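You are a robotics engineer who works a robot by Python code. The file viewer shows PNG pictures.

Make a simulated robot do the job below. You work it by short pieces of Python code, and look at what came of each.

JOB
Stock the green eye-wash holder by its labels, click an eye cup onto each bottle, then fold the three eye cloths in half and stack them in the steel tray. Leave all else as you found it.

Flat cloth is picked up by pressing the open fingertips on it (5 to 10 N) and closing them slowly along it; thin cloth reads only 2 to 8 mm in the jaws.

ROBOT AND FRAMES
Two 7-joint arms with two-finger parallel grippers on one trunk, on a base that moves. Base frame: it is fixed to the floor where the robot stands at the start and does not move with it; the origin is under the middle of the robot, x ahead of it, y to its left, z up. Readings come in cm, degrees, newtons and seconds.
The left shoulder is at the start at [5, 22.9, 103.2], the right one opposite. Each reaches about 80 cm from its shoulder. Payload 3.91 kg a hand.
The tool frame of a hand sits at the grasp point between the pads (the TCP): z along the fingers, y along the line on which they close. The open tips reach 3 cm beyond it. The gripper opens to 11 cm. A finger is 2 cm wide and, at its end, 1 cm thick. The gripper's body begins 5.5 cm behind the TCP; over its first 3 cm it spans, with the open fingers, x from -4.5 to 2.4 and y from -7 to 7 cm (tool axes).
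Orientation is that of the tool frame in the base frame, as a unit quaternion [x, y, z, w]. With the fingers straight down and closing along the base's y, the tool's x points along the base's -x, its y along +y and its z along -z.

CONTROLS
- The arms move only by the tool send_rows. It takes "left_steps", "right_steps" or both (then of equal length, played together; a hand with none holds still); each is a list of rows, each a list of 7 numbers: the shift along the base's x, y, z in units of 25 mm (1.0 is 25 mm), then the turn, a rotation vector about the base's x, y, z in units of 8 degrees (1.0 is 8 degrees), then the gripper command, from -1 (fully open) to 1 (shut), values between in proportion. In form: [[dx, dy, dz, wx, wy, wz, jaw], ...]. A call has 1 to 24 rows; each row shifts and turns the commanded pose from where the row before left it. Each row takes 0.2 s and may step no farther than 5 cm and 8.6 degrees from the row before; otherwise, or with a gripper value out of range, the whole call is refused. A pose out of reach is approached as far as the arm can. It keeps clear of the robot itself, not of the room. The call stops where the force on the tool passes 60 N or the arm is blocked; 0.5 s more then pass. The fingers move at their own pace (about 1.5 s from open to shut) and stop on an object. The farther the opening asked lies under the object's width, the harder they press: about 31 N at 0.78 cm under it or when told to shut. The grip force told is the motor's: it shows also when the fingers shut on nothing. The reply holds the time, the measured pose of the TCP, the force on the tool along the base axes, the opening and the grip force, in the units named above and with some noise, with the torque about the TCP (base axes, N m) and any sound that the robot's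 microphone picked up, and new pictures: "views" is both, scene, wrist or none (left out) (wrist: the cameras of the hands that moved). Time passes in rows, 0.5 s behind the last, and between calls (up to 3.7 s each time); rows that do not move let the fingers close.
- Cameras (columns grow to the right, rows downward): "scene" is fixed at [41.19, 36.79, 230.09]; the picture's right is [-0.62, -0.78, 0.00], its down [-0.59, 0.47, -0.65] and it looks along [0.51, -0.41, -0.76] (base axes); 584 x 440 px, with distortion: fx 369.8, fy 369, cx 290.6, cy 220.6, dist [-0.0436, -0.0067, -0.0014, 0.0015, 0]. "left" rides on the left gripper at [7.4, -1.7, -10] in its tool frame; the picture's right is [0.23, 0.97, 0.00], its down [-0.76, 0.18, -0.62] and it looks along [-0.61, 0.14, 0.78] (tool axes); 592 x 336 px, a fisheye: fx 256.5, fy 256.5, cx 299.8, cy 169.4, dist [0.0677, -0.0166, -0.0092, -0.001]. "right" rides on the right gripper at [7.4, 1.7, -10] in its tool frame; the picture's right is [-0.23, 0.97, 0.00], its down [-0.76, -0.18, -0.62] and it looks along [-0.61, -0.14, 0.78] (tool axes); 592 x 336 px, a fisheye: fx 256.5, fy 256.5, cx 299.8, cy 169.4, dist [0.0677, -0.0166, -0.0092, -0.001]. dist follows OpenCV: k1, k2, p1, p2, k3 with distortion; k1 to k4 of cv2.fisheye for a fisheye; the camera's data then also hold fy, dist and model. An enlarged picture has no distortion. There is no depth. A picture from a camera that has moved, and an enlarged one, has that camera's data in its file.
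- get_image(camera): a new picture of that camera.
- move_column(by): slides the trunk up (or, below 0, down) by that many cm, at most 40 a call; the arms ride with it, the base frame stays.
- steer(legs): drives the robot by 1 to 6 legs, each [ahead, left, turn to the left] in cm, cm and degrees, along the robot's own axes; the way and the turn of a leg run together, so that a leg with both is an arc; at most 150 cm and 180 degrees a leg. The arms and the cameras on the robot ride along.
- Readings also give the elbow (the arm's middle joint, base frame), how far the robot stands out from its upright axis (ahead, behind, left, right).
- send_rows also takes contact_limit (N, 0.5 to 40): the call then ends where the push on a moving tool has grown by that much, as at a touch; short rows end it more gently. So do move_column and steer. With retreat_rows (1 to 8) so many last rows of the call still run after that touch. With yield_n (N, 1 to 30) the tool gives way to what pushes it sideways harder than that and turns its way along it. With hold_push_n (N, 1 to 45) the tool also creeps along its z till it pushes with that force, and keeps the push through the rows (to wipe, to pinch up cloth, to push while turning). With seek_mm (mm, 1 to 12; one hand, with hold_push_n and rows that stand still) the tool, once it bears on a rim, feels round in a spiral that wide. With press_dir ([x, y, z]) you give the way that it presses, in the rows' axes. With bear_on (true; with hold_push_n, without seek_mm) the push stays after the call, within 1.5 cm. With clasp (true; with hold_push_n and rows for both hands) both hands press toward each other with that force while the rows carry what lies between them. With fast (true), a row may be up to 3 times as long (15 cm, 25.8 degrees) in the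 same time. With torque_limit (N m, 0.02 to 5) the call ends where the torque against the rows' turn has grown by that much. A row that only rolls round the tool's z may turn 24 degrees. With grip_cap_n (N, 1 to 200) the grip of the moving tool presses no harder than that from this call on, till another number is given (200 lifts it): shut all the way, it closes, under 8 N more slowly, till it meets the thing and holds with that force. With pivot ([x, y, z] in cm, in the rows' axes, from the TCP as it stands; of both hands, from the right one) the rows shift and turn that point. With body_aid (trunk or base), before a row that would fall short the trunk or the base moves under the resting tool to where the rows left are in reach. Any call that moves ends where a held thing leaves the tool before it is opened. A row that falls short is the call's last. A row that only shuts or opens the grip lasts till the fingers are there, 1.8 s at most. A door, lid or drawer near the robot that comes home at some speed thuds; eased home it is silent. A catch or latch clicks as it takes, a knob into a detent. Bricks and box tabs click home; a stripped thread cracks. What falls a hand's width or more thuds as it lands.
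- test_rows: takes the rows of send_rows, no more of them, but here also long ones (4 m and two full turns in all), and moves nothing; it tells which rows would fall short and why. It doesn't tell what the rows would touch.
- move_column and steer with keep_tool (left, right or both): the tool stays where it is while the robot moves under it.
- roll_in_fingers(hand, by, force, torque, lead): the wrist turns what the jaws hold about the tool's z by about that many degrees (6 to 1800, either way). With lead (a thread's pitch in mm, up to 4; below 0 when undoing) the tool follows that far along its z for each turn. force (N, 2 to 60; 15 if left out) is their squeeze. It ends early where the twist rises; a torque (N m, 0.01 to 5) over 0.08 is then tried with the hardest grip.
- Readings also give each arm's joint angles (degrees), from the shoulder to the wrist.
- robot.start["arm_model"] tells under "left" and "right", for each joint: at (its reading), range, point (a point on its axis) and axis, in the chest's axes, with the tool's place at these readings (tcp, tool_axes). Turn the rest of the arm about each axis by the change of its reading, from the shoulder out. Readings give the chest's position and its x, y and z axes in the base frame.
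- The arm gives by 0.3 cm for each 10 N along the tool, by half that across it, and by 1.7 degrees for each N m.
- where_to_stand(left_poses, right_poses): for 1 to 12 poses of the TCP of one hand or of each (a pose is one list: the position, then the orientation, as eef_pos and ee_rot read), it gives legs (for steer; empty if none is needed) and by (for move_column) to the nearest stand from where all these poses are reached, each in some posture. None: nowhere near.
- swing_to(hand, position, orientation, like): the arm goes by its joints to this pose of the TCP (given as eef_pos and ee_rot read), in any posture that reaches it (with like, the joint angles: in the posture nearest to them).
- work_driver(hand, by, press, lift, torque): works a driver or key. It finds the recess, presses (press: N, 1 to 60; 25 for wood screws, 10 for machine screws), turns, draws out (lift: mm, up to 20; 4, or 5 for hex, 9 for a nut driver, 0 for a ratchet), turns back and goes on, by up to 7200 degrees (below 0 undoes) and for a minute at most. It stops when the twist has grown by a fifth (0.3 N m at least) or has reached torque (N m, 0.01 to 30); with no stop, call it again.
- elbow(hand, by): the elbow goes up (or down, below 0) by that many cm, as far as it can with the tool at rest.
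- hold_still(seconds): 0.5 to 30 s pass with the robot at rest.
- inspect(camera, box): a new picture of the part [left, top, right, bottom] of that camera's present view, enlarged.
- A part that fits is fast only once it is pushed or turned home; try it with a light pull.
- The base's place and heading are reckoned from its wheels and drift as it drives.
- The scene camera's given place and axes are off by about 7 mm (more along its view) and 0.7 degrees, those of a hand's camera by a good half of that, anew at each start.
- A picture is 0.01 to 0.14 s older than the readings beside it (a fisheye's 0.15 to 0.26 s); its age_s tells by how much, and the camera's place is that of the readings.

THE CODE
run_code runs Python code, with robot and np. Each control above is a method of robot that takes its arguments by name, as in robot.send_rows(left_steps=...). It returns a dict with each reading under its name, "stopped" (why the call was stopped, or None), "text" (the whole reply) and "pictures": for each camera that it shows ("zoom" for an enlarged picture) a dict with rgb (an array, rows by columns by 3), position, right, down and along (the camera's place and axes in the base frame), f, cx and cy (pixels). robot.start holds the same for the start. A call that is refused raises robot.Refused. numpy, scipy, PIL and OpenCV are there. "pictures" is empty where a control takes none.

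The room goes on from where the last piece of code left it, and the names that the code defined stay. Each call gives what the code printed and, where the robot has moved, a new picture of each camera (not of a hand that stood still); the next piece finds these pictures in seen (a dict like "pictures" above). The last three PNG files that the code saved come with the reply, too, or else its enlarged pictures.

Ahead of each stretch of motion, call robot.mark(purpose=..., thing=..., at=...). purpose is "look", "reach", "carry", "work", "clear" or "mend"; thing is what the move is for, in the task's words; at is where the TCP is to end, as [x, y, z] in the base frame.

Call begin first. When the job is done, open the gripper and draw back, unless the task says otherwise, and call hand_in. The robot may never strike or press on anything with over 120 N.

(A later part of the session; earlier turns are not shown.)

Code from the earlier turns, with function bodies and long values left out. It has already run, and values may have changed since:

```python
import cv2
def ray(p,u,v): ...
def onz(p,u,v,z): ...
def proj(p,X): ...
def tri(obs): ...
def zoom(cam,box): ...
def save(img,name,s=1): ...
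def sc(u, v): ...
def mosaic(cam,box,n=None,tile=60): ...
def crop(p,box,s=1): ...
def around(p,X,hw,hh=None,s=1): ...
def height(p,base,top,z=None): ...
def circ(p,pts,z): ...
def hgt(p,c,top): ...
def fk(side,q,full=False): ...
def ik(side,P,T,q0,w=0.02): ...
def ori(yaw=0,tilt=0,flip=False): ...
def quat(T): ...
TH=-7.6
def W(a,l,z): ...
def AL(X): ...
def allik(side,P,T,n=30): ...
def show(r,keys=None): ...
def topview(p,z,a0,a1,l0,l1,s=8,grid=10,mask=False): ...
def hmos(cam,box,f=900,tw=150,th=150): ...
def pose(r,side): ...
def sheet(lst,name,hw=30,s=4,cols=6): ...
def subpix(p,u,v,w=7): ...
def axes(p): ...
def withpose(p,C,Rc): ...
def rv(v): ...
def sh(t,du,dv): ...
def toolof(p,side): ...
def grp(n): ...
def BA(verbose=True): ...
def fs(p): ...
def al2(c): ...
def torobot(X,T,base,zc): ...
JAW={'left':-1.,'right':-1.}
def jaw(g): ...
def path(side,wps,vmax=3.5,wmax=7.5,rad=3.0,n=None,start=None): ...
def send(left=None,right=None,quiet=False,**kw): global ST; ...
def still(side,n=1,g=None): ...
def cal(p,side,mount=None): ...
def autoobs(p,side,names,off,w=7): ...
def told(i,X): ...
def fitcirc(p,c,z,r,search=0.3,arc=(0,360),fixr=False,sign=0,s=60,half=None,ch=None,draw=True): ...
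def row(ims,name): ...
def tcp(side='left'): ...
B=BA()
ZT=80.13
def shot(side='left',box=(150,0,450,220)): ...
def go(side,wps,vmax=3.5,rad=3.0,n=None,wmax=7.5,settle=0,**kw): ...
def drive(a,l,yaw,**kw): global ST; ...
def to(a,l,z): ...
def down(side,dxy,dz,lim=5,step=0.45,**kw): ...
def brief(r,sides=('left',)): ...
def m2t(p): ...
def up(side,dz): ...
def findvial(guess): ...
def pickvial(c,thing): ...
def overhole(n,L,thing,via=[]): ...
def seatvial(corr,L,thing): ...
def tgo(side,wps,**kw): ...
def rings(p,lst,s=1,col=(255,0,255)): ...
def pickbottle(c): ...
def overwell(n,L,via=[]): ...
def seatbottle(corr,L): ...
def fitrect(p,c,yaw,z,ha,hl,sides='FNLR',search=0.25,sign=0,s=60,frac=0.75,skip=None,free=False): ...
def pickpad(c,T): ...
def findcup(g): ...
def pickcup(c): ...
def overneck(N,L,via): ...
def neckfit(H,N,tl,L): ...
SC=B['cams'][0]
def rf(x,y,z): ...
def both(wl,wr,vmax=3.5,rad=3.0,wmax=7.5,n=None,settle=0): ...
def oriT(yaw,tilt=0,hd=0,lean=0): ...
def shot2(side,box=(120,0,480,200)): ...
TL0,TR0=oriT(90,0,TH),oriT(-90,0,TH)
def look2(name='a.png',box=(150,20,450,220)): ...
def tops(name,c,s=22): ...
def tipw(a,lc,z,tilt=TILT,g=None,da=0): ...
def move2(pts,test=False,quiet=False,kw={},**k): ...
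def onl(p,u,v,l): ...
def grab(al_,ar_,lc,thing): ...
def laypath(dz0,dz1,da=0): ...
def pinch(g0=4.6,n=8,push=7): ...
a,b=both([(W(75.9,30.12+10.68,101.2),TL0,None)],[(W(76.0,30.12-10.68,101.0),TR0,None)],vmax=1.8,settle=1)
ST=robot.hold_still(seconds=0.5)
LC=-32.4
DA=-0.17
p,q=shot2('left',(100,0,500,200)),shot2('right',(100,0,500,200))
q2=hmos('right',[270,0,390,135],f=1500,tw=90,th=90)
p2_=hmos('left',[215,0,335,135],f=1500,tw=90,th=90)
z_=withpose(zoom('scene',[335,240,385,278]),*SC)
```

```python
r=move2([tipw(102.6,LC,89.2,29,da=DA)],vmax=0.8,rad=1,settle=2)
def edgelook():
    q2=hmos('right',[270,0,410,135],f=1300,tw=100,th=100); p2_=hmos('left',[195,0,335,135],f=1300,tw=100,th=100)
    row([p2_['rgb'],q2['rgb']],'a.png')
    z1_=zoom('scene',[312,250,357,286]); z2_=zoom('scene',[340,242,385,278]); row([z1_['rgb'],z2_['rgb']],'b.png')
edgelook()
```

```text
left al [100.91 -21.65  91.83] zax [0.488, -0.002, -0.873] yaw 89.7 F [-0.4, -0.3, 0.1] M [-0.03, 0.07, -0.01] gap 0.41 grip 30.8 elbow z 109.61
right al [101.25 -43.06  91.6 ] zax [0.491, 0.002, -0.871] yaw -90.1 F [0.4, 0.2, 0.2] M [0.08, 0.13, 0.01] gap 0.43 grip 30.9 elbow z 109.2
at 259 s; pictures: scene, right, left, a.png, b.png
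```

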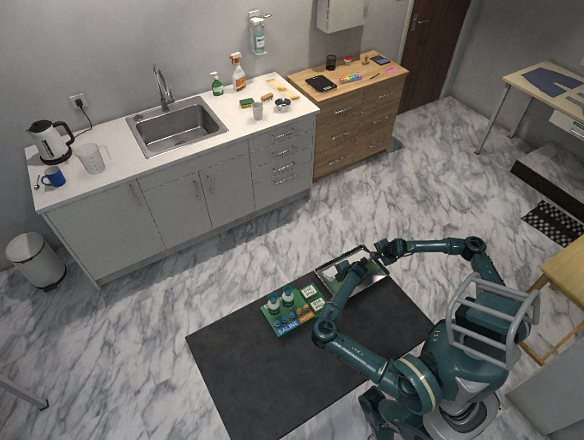

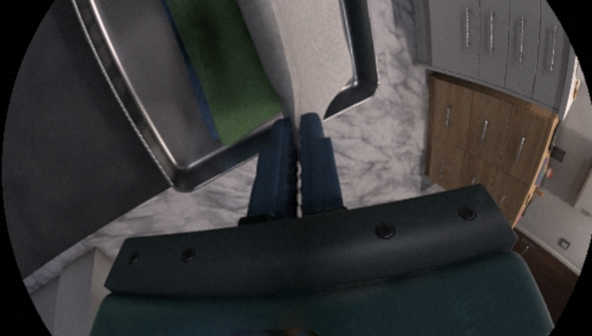

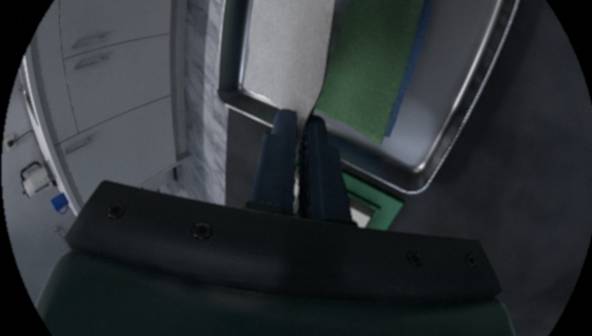

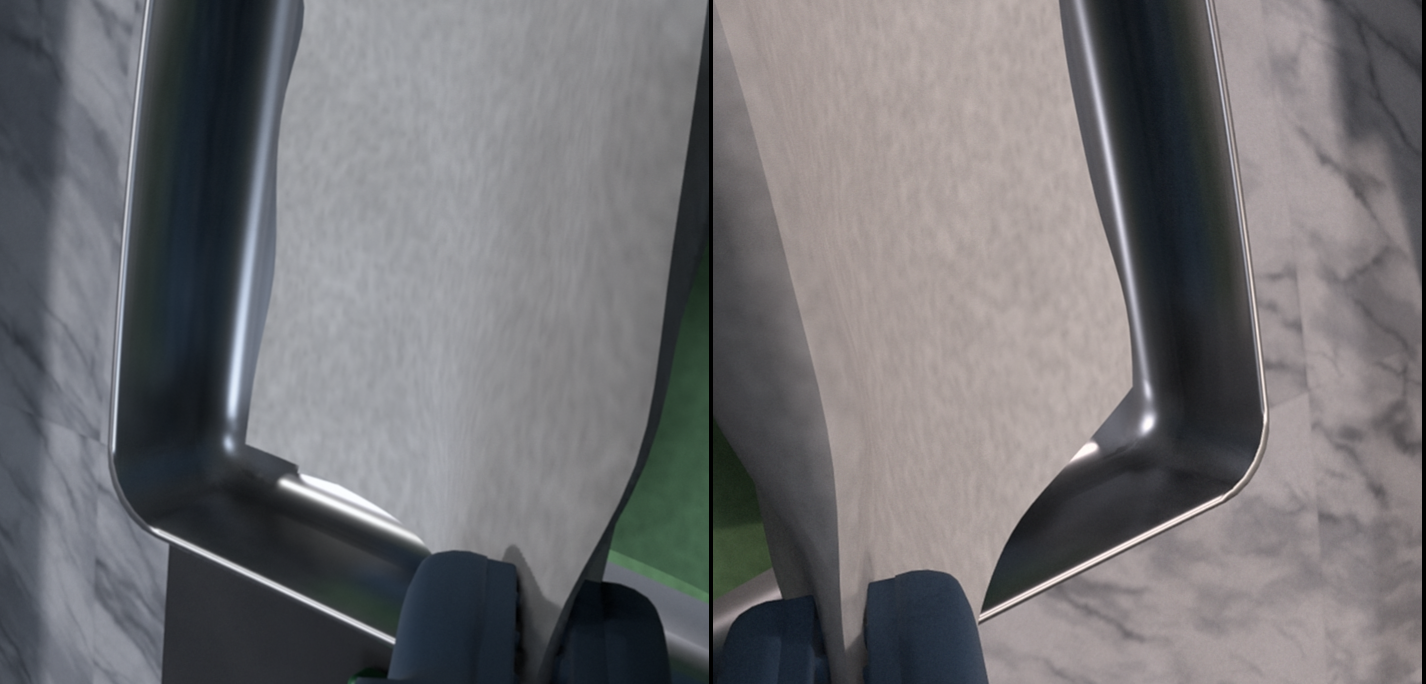

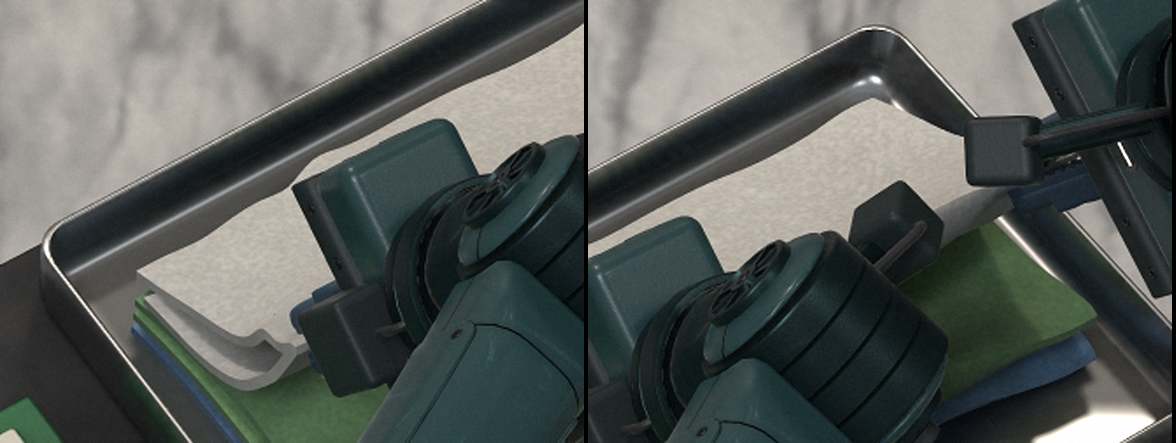

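```python
r=move2([tipw(101.2,LC,86.8,32,da=DA),tipw(99.9,LC,85.0,35,da=DA)],vmax=1.0,rad=1,settle=1)
edgelook()
robot.mark(purpose='clear',thing='white eye cloth',at=tipw(96,LC,89,35)[0][0].tolist())
```

```text
left al [ 98.11 -21.7   87.43] zax [0.569, -0.004, -0.822] yaw 90.2 F [-0.4, -0.3, 0.2] M [-0.04, 0.08, -0.03] gap 0.41 grip 30.3 elbow z 107.22
right al [ 98.33 -43.1   87.3 ] zax [0.57, -0.004, -0.822] yaw -90.0 F [-0.2, 0.3, 0.3] M [0.08, 0.07, 0.02] gap 0.43 grip 31.1 elbow z 106.9
at 261 s; pictures: scene, right, left, a.png, b.png
```

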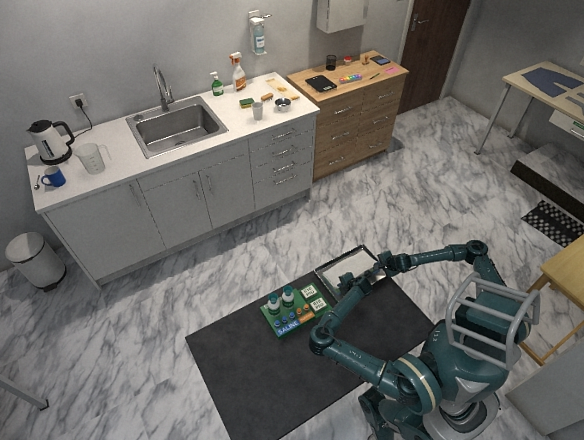

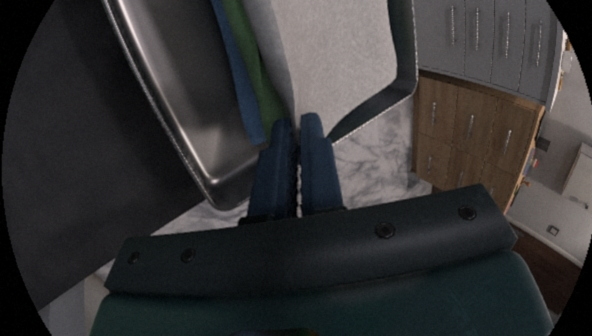

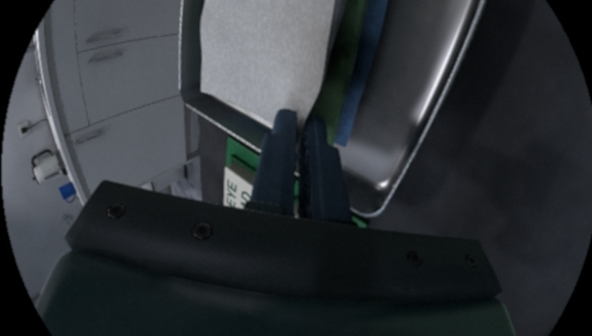

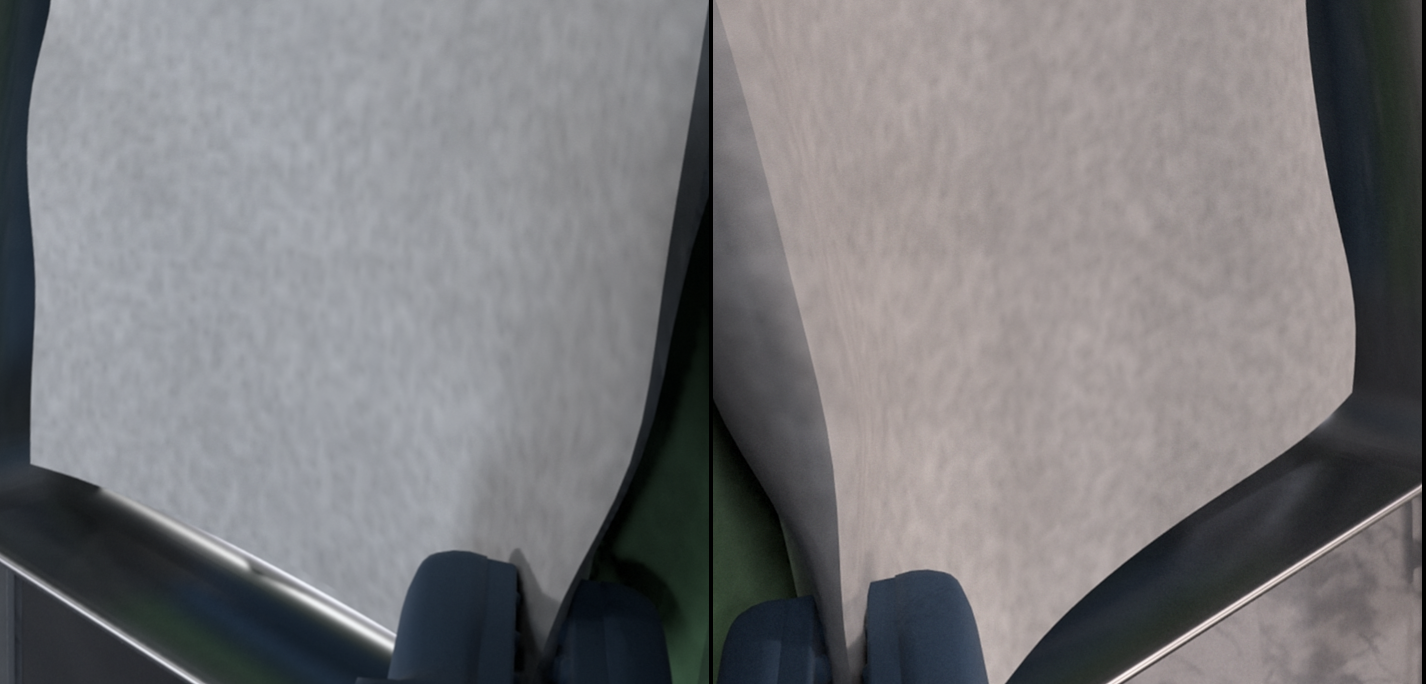

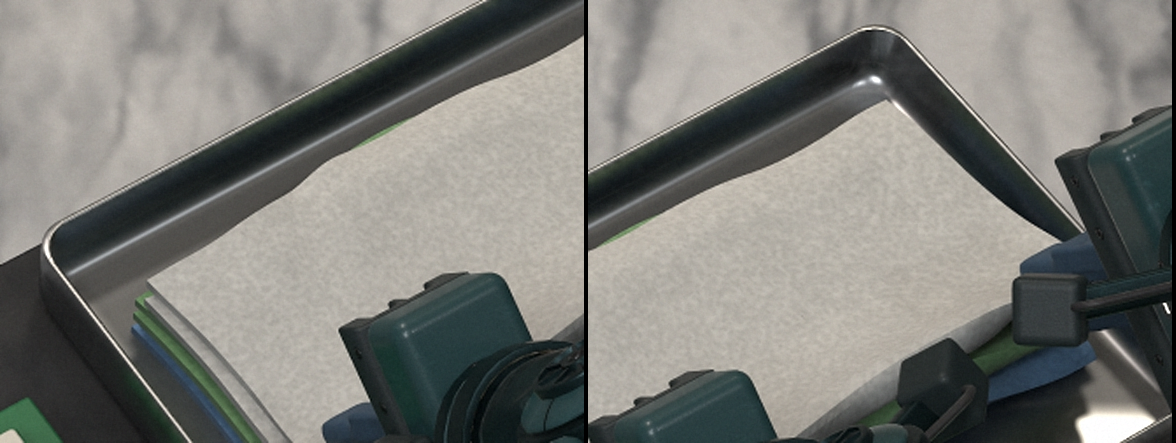

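```python
z_=withpose(zoom('scene',[310,240,395,310]),*SC)
a1=topview(z_,B['zt']+2.6,96,115,-48,-16,s=36,grid=2)
p,q=shot2('left',(150,0,450,200)),shot2('right',(150,0,450,200))
a2=np.hstack([topview(p,82.8,100,116,-32,-16,s=36,grid=2),topview(q,82.6,100,116,-48,-32,s=36,grid=2)])
save(np.vstack([a1,a2]),'a.png')
zz_=zoom('scene',[322,245,367,275]); im=zz_['rgb'].astype(float); save(((im-90)*2.2).clip(0,255),'b.png',2)
```

```text
at 261 s; pictures: a.png, b.png
```

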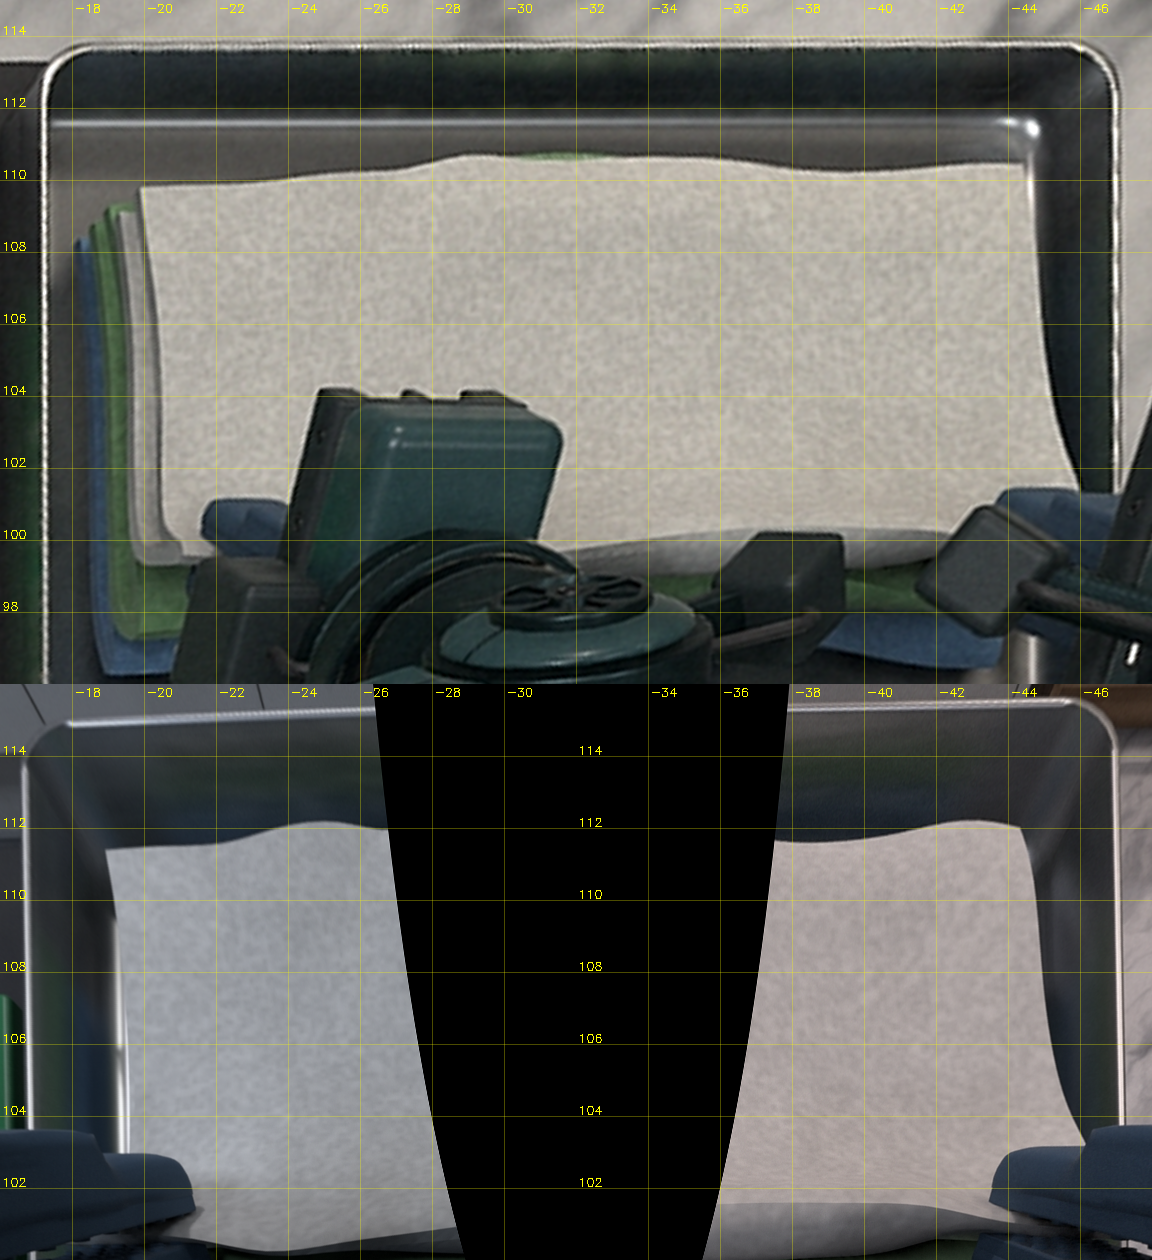

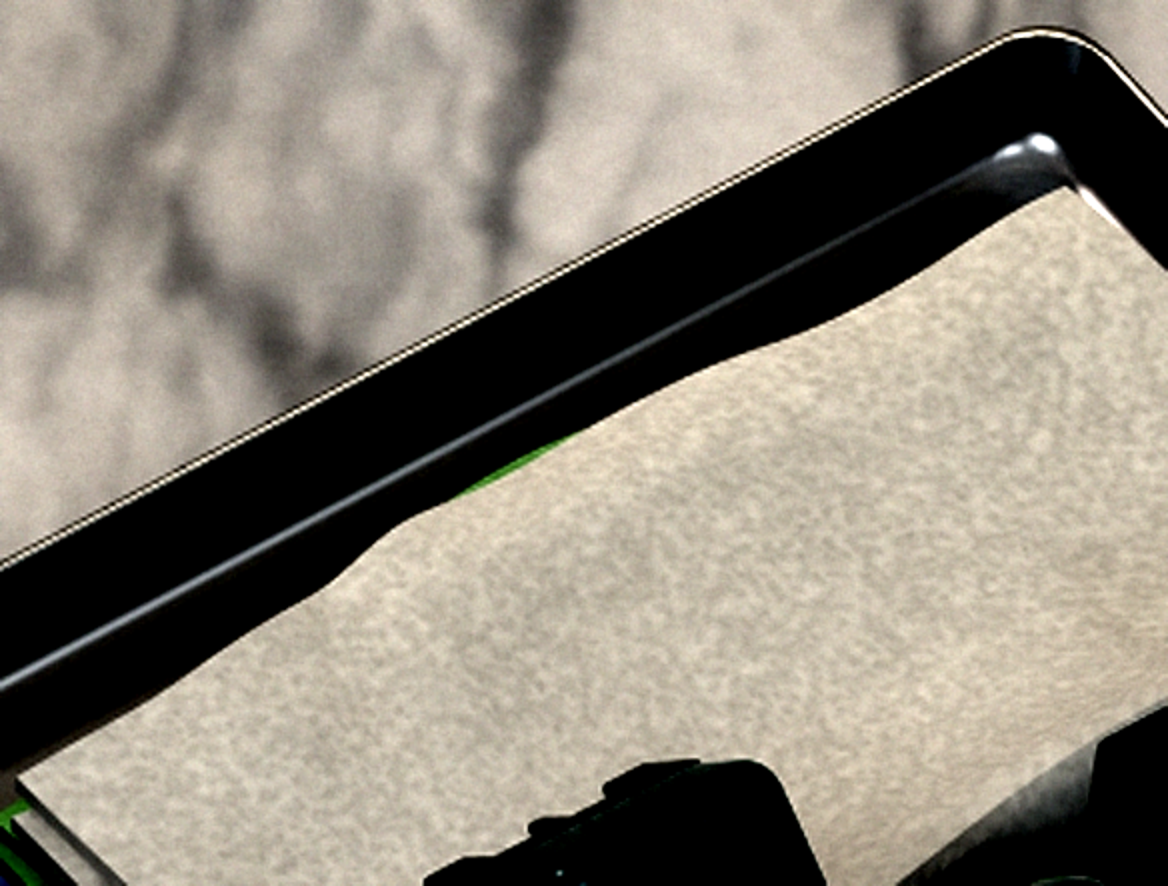

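```python
send(left=still('left',1,2.2),right=still('right',1,2.2))
r=move2([tipw(97.2,LC,87.4,35,da=DA),tipw(92,LC,91.5,28),tipw(79,-32,95,8,11)],vmax=2.6,rad=2,settle=2)
z_=withpose(zoom('scene',[310,240,395,310]),*SC); save(z_['rgb'],'b.png',1.7)
p,q=shot2('left',(10,0,200,160)),shot2('right',(400,0,590,160))
row([cv2.resize(x['rgb'],None,fx=1.2,fy=1.2,interpolation=cv2.INTER_CUBIC) for x in (p,q)],'a.png')
```

```text
left al [ 98.1  -21.75  87.45] zax [0.574, 0.002, -0.819] yaw 90.1 F [-0.4, 0.5, 0.2] M [-0.05, -0.02, -0.03] gap 2.21 grip 0.0 elbow z 107.18
right al [ 98.33 -43.12  87.31] zax [0.572, 0.004, -0.82] yaw -90.0 F [0.0, -0.7, -0.1] M [0.08, -0.02, 0.02] gap 2.23 grip 0.1 elbow z 106.8
left al [ 78.54 -21.27  98.02] zax [0.141, -0.002, -0.99] yaw 90.1 F [-0.1, 0.0, 0.0] M [0.0, -0.01, 0.01] gap 10.96 grip 0.0 elbow z 112.91
right al [ 78.55 -42.67  97.79] zax [0.142, -0.004, -0.99] yaw -89.7 F [0.3, -0.4, 0.1] M [0.06, 0.02, 0.0] gap 10.96 grip 0.0 elbow z 112.7
at 264 s; pictures: scene, right, left, b.png, a.png
```

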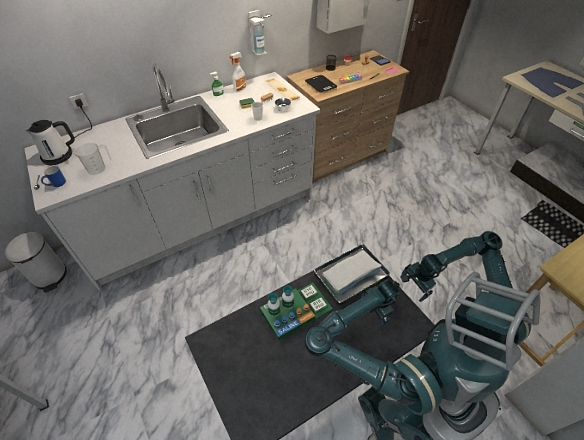

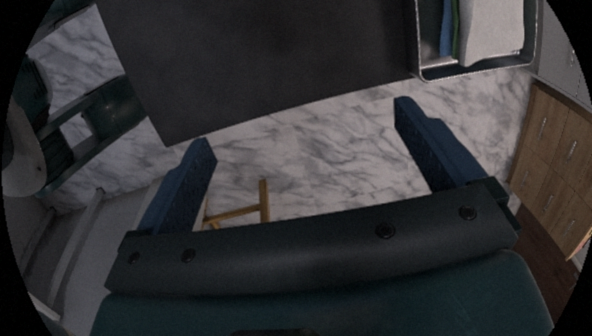

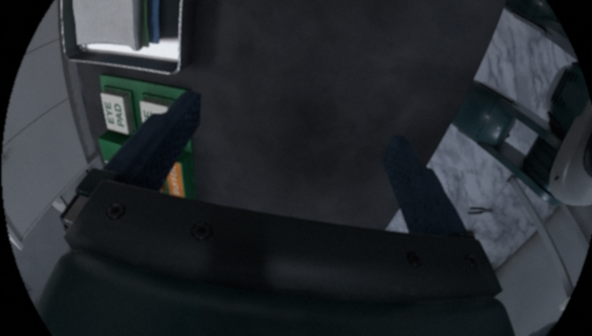

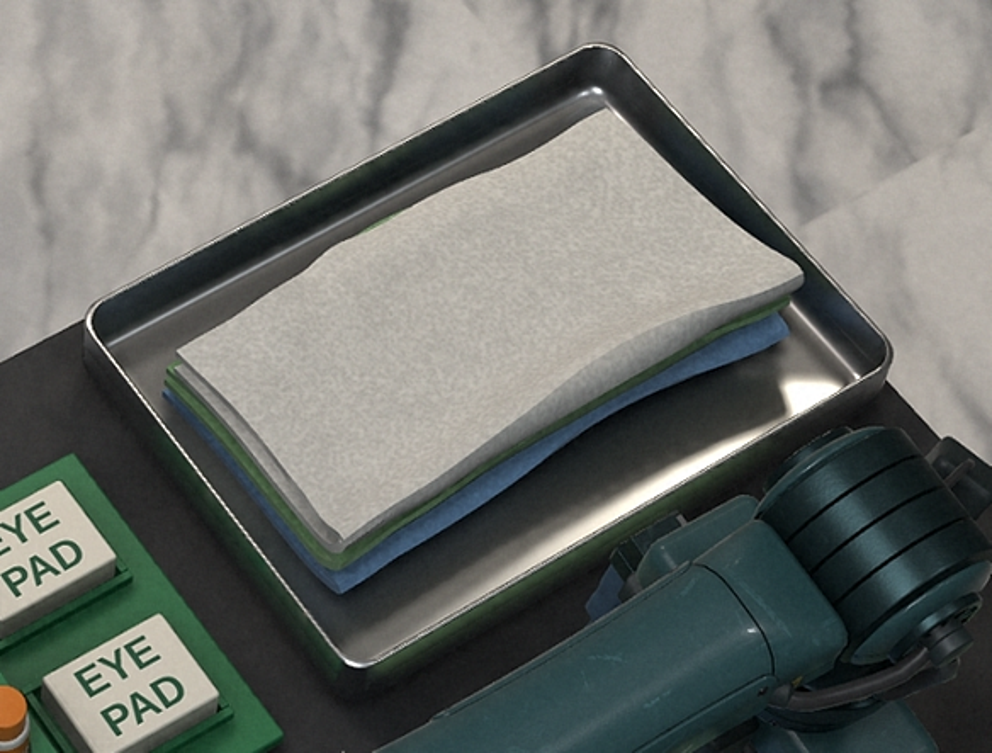

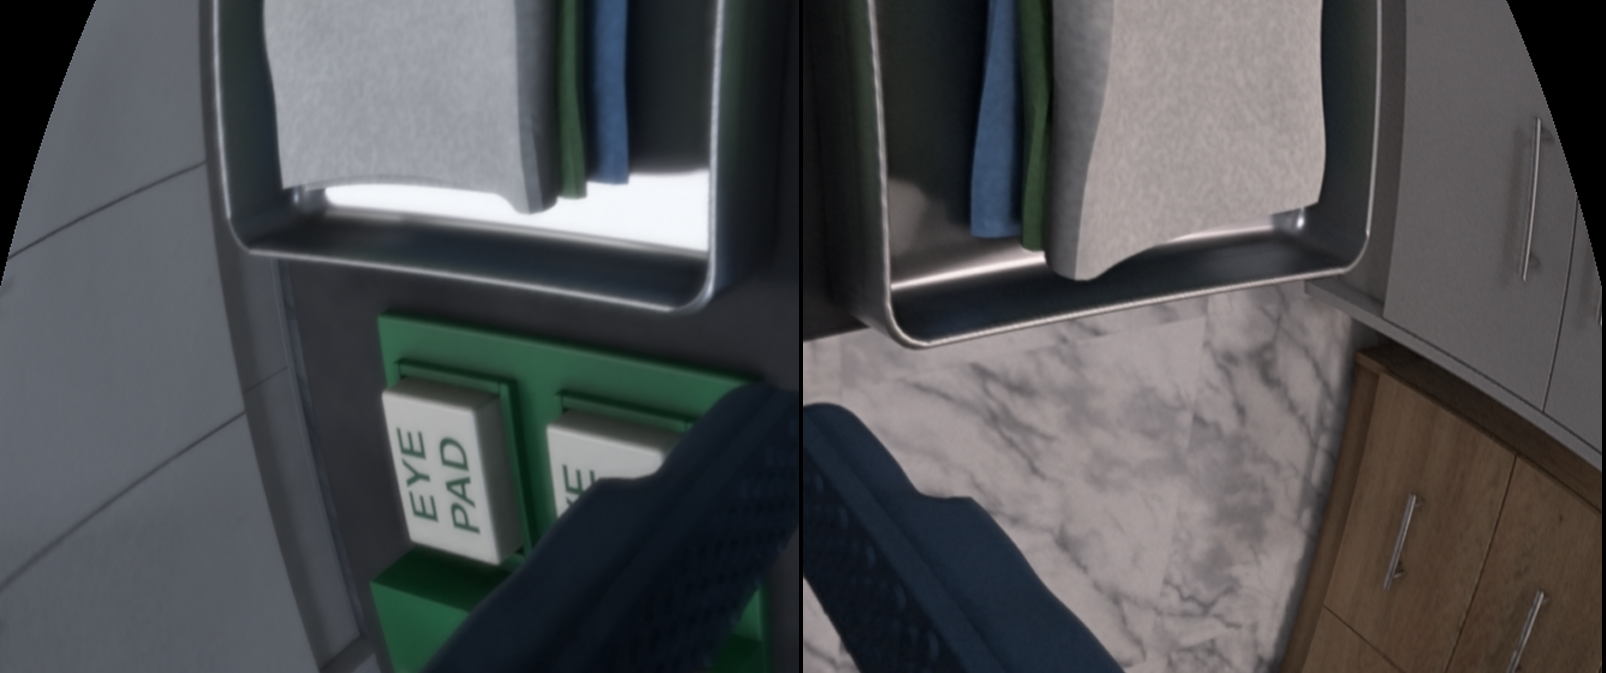

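```python
zA=withpose(zoom('scene',[355,250,390,280]),*SC); zB=withpose(zoom('scene',[320,270,355,300]),*SC)
row([zA['rgb'],zB['rgb']],'a.png')
save(topview(z_,B['zt']+3.2,91,116,-49,-15,s=30,grid=2),'b.png')
zH=withpose(zoom('scene',[255,275,340,340]),*SC); save(zH['rgb'],'c.png',1.6)
```

```text
at 264 s; pictures: a.png, b.png, c.png
```

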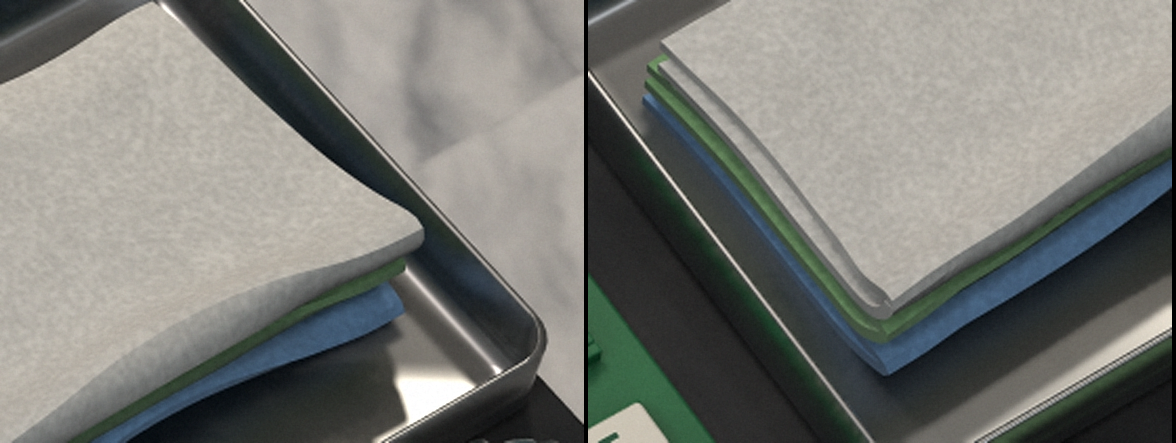

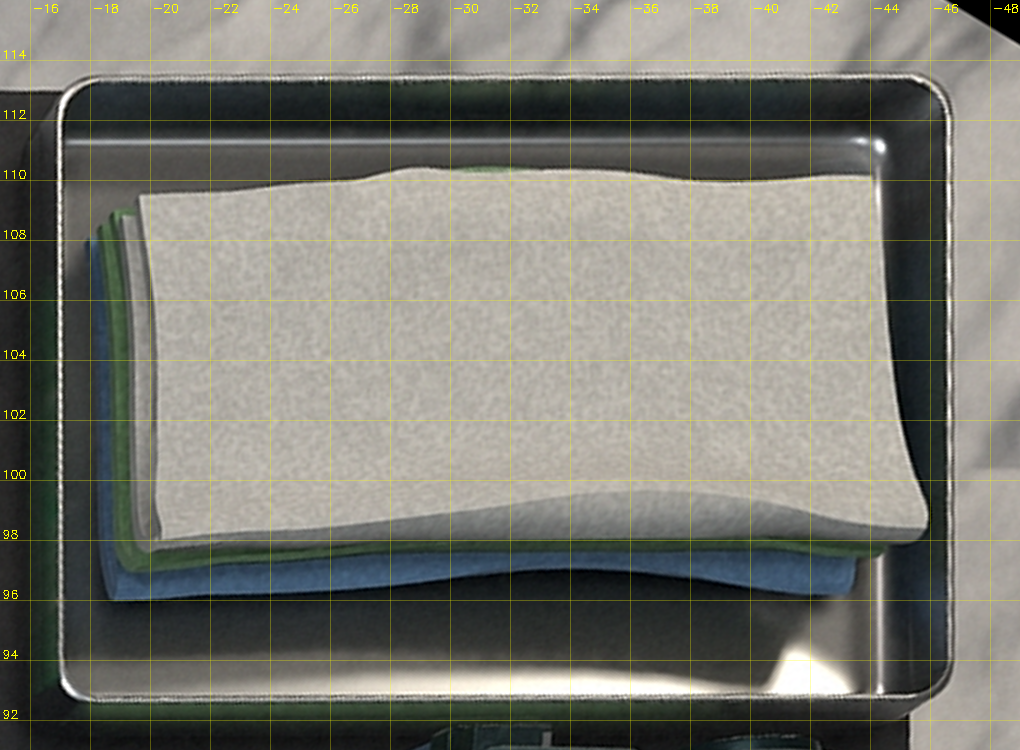

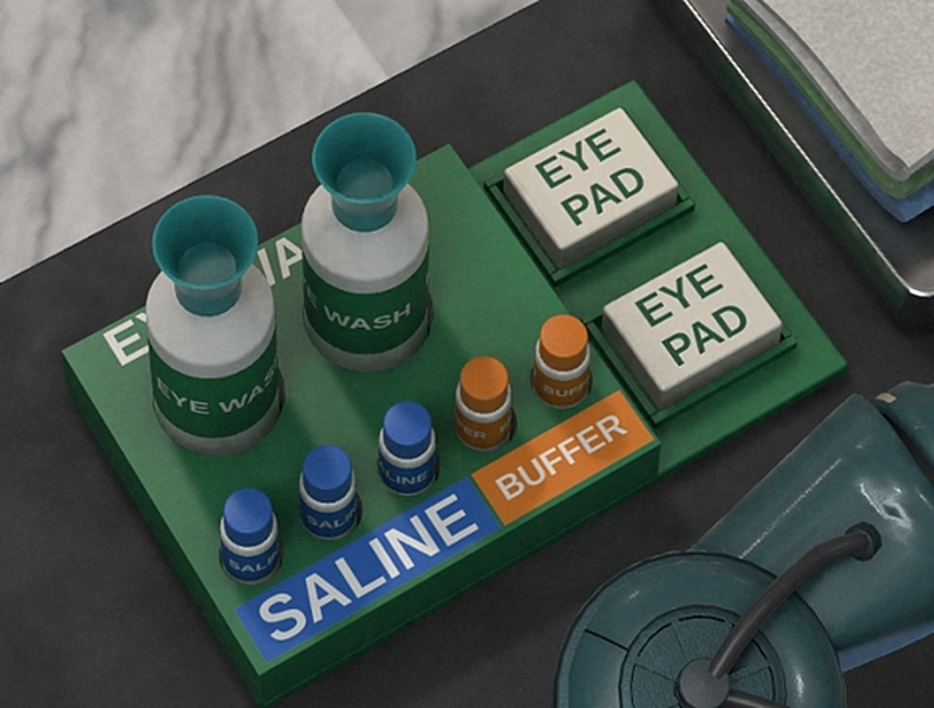

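```python
T0=ori(TH)
robot.mark(purpose='work',thing='crease of the stacked eye cloths',at=W(99.9,-32.6,85.6).tolist())
wps=[(W(90,-42.7,96.5),oriT(-88,3,TH),None),(W(100.5,-33,93),T0,None),(W(100.7,-32.6,90.0),T0,None)]
assert 'every row is in' in tgo('right',wps,rad=2)['text']
go('right',wps,rad=2)
j=JAW['right']; d=W(-0.8,0,-4.9)/2.5/11
r=send(right=[[*map(float,d),0,0,0,j]]*11,contact_limit=3)
z_=withpose(zoom('scene',[310,240,395,310]),*SC); save(z_['rgb'],'b.png',1.7)
```

```text
17 rows; every row is in reach
right al [100.77 -32.7   90.04] zax [-0.0, 0.004, -1.0] yaw -0.2 F [0.4, -0.3, 0.2] M [0.04, 0.04, 0.0] gap 10.96 grip 0.0 elbow z 108.91
right al [100.11 -32.63  85.86] zax [-0.0, 0.004, -1.0] yaw -0.2 F [-0.2, 0.1, 2.6] M [0.05, 0.06, 0.02] gap 10.96 grip 0.0 elbow z 106.79
    ["stopped in row 11 (right hand): the force on the tool changed by as much as was asked; the commanded pose now lies on the row's line, as far along as the tool got"]
at 271 s; pictures: scene, right, b.png
```

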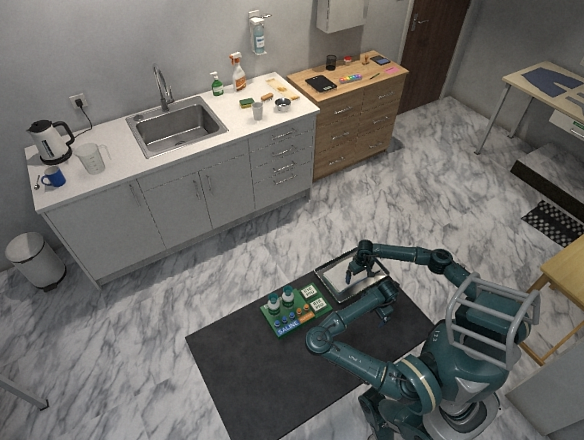

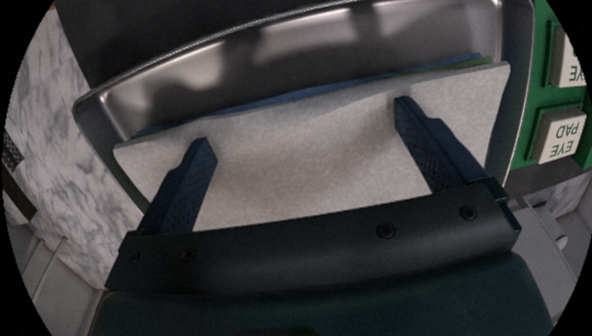

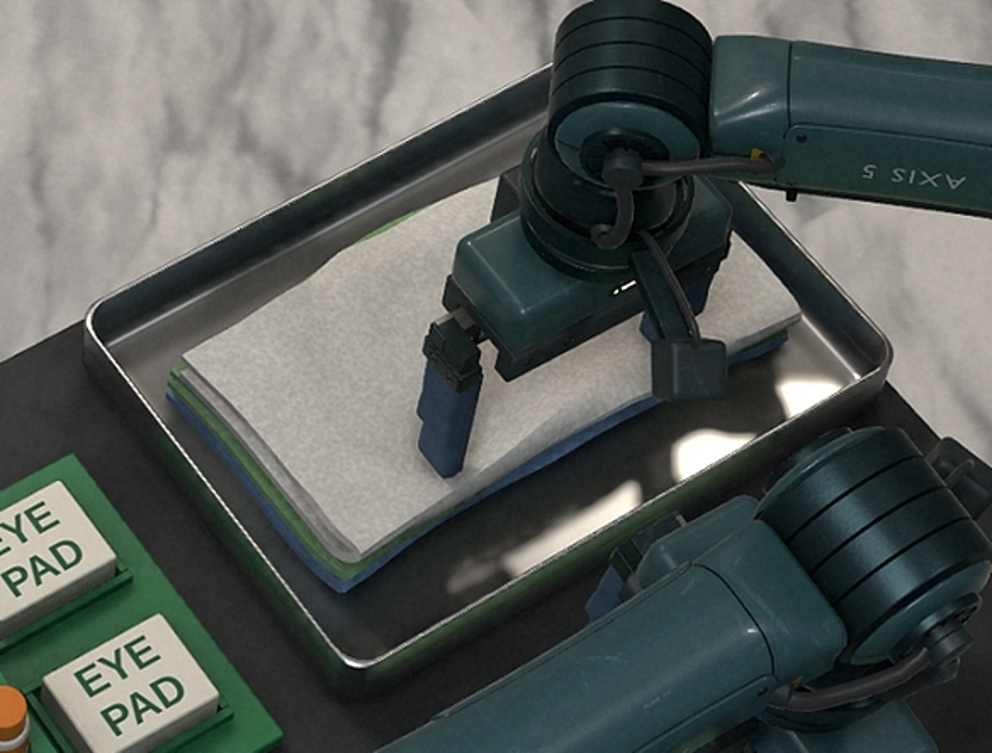

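```python
robot.mark(purpose='clear',thing='stacked eye cloths',at=W(82,-46,99).tolist())
go('right',[(up('right',7),None,None),(W(92,-44,98),None,None),(W(82,-47,99),None,None)],vmax=2.8,rad=2,settle=1)
z_=withpose(zoom('scene',[310,240,395,310]),*SC); save(z_['rgb'],'b.png',1.7)
save(topview(z_,B['zt']+3.2,91,116,-49,-15,s=30,grid=2),'a.png')
```

```text
right al [ 81.96 -47.08  99.  ] zax [0.002, 0.0, -1.0] yaw -0.5 F [0.3, -0.6, 0.1] M [0.1, 0.03, 0.01] gap 10.96 grip 0.2 elbow z 111.9
at 274 s; pictures: scene, right, b.png, a.png
```

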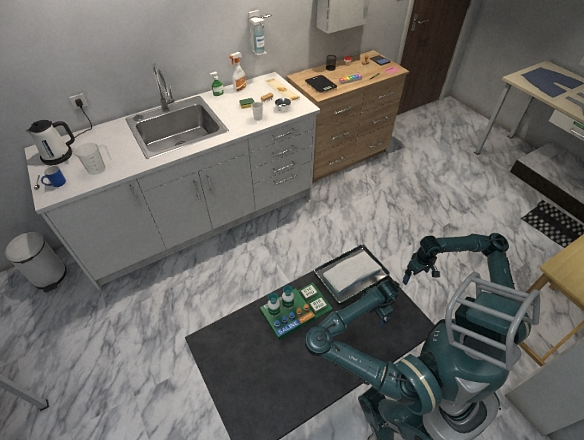

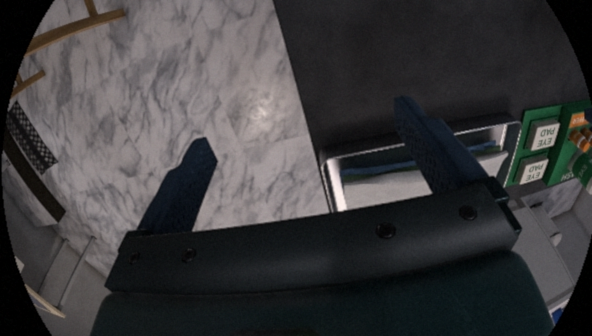

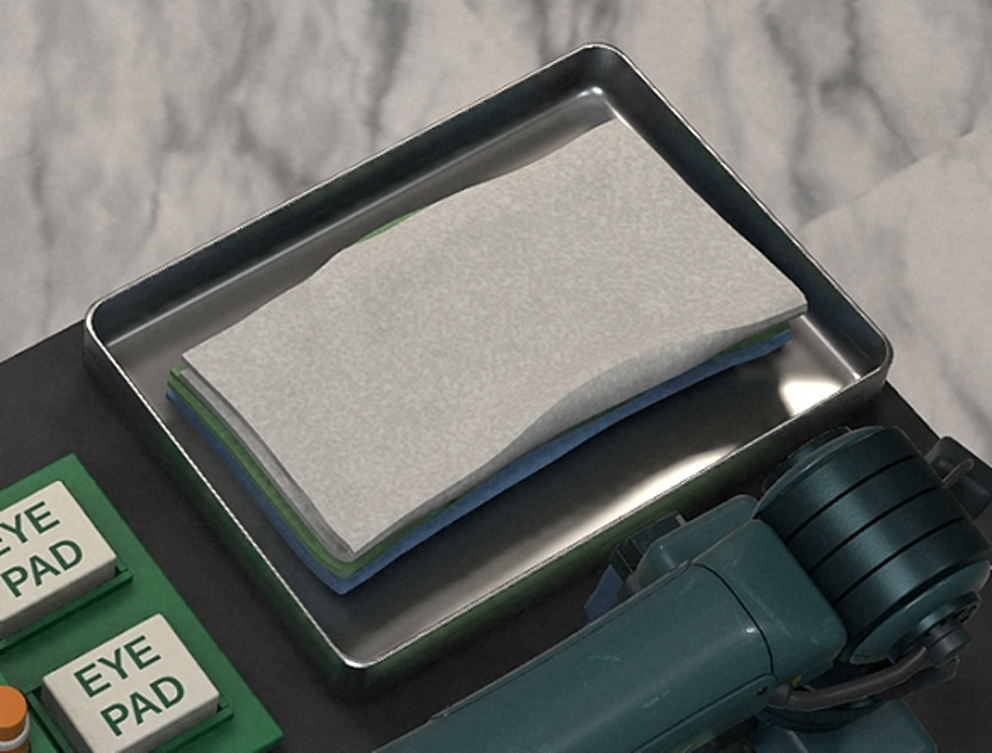

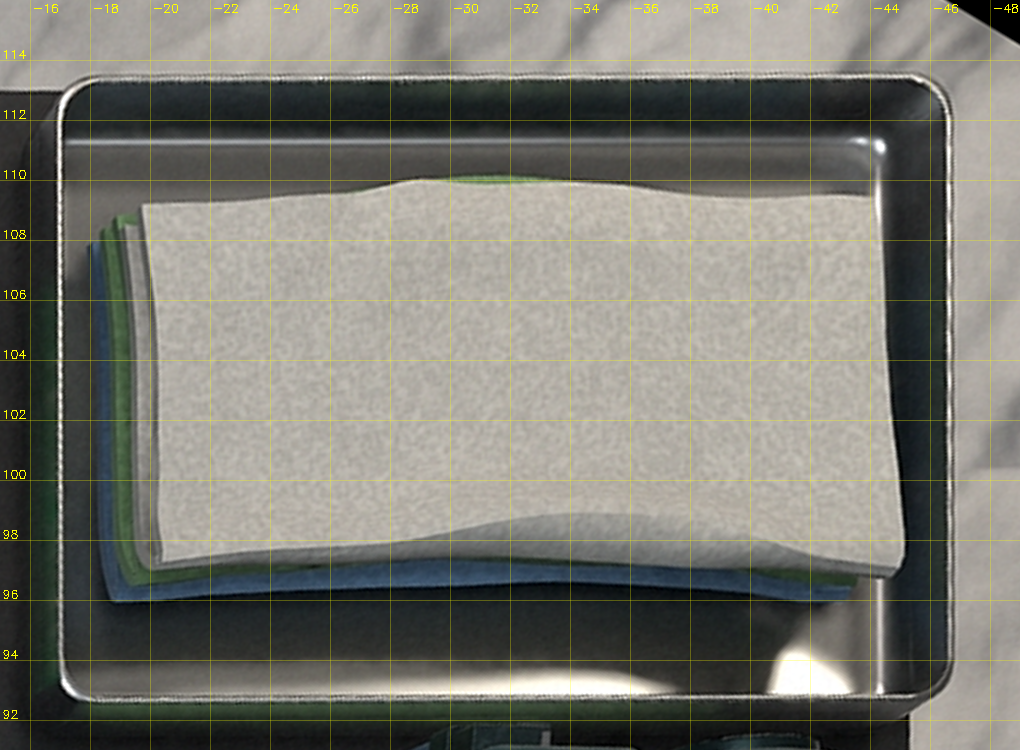

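Request:
hand_in()

```text
Handed in.
```

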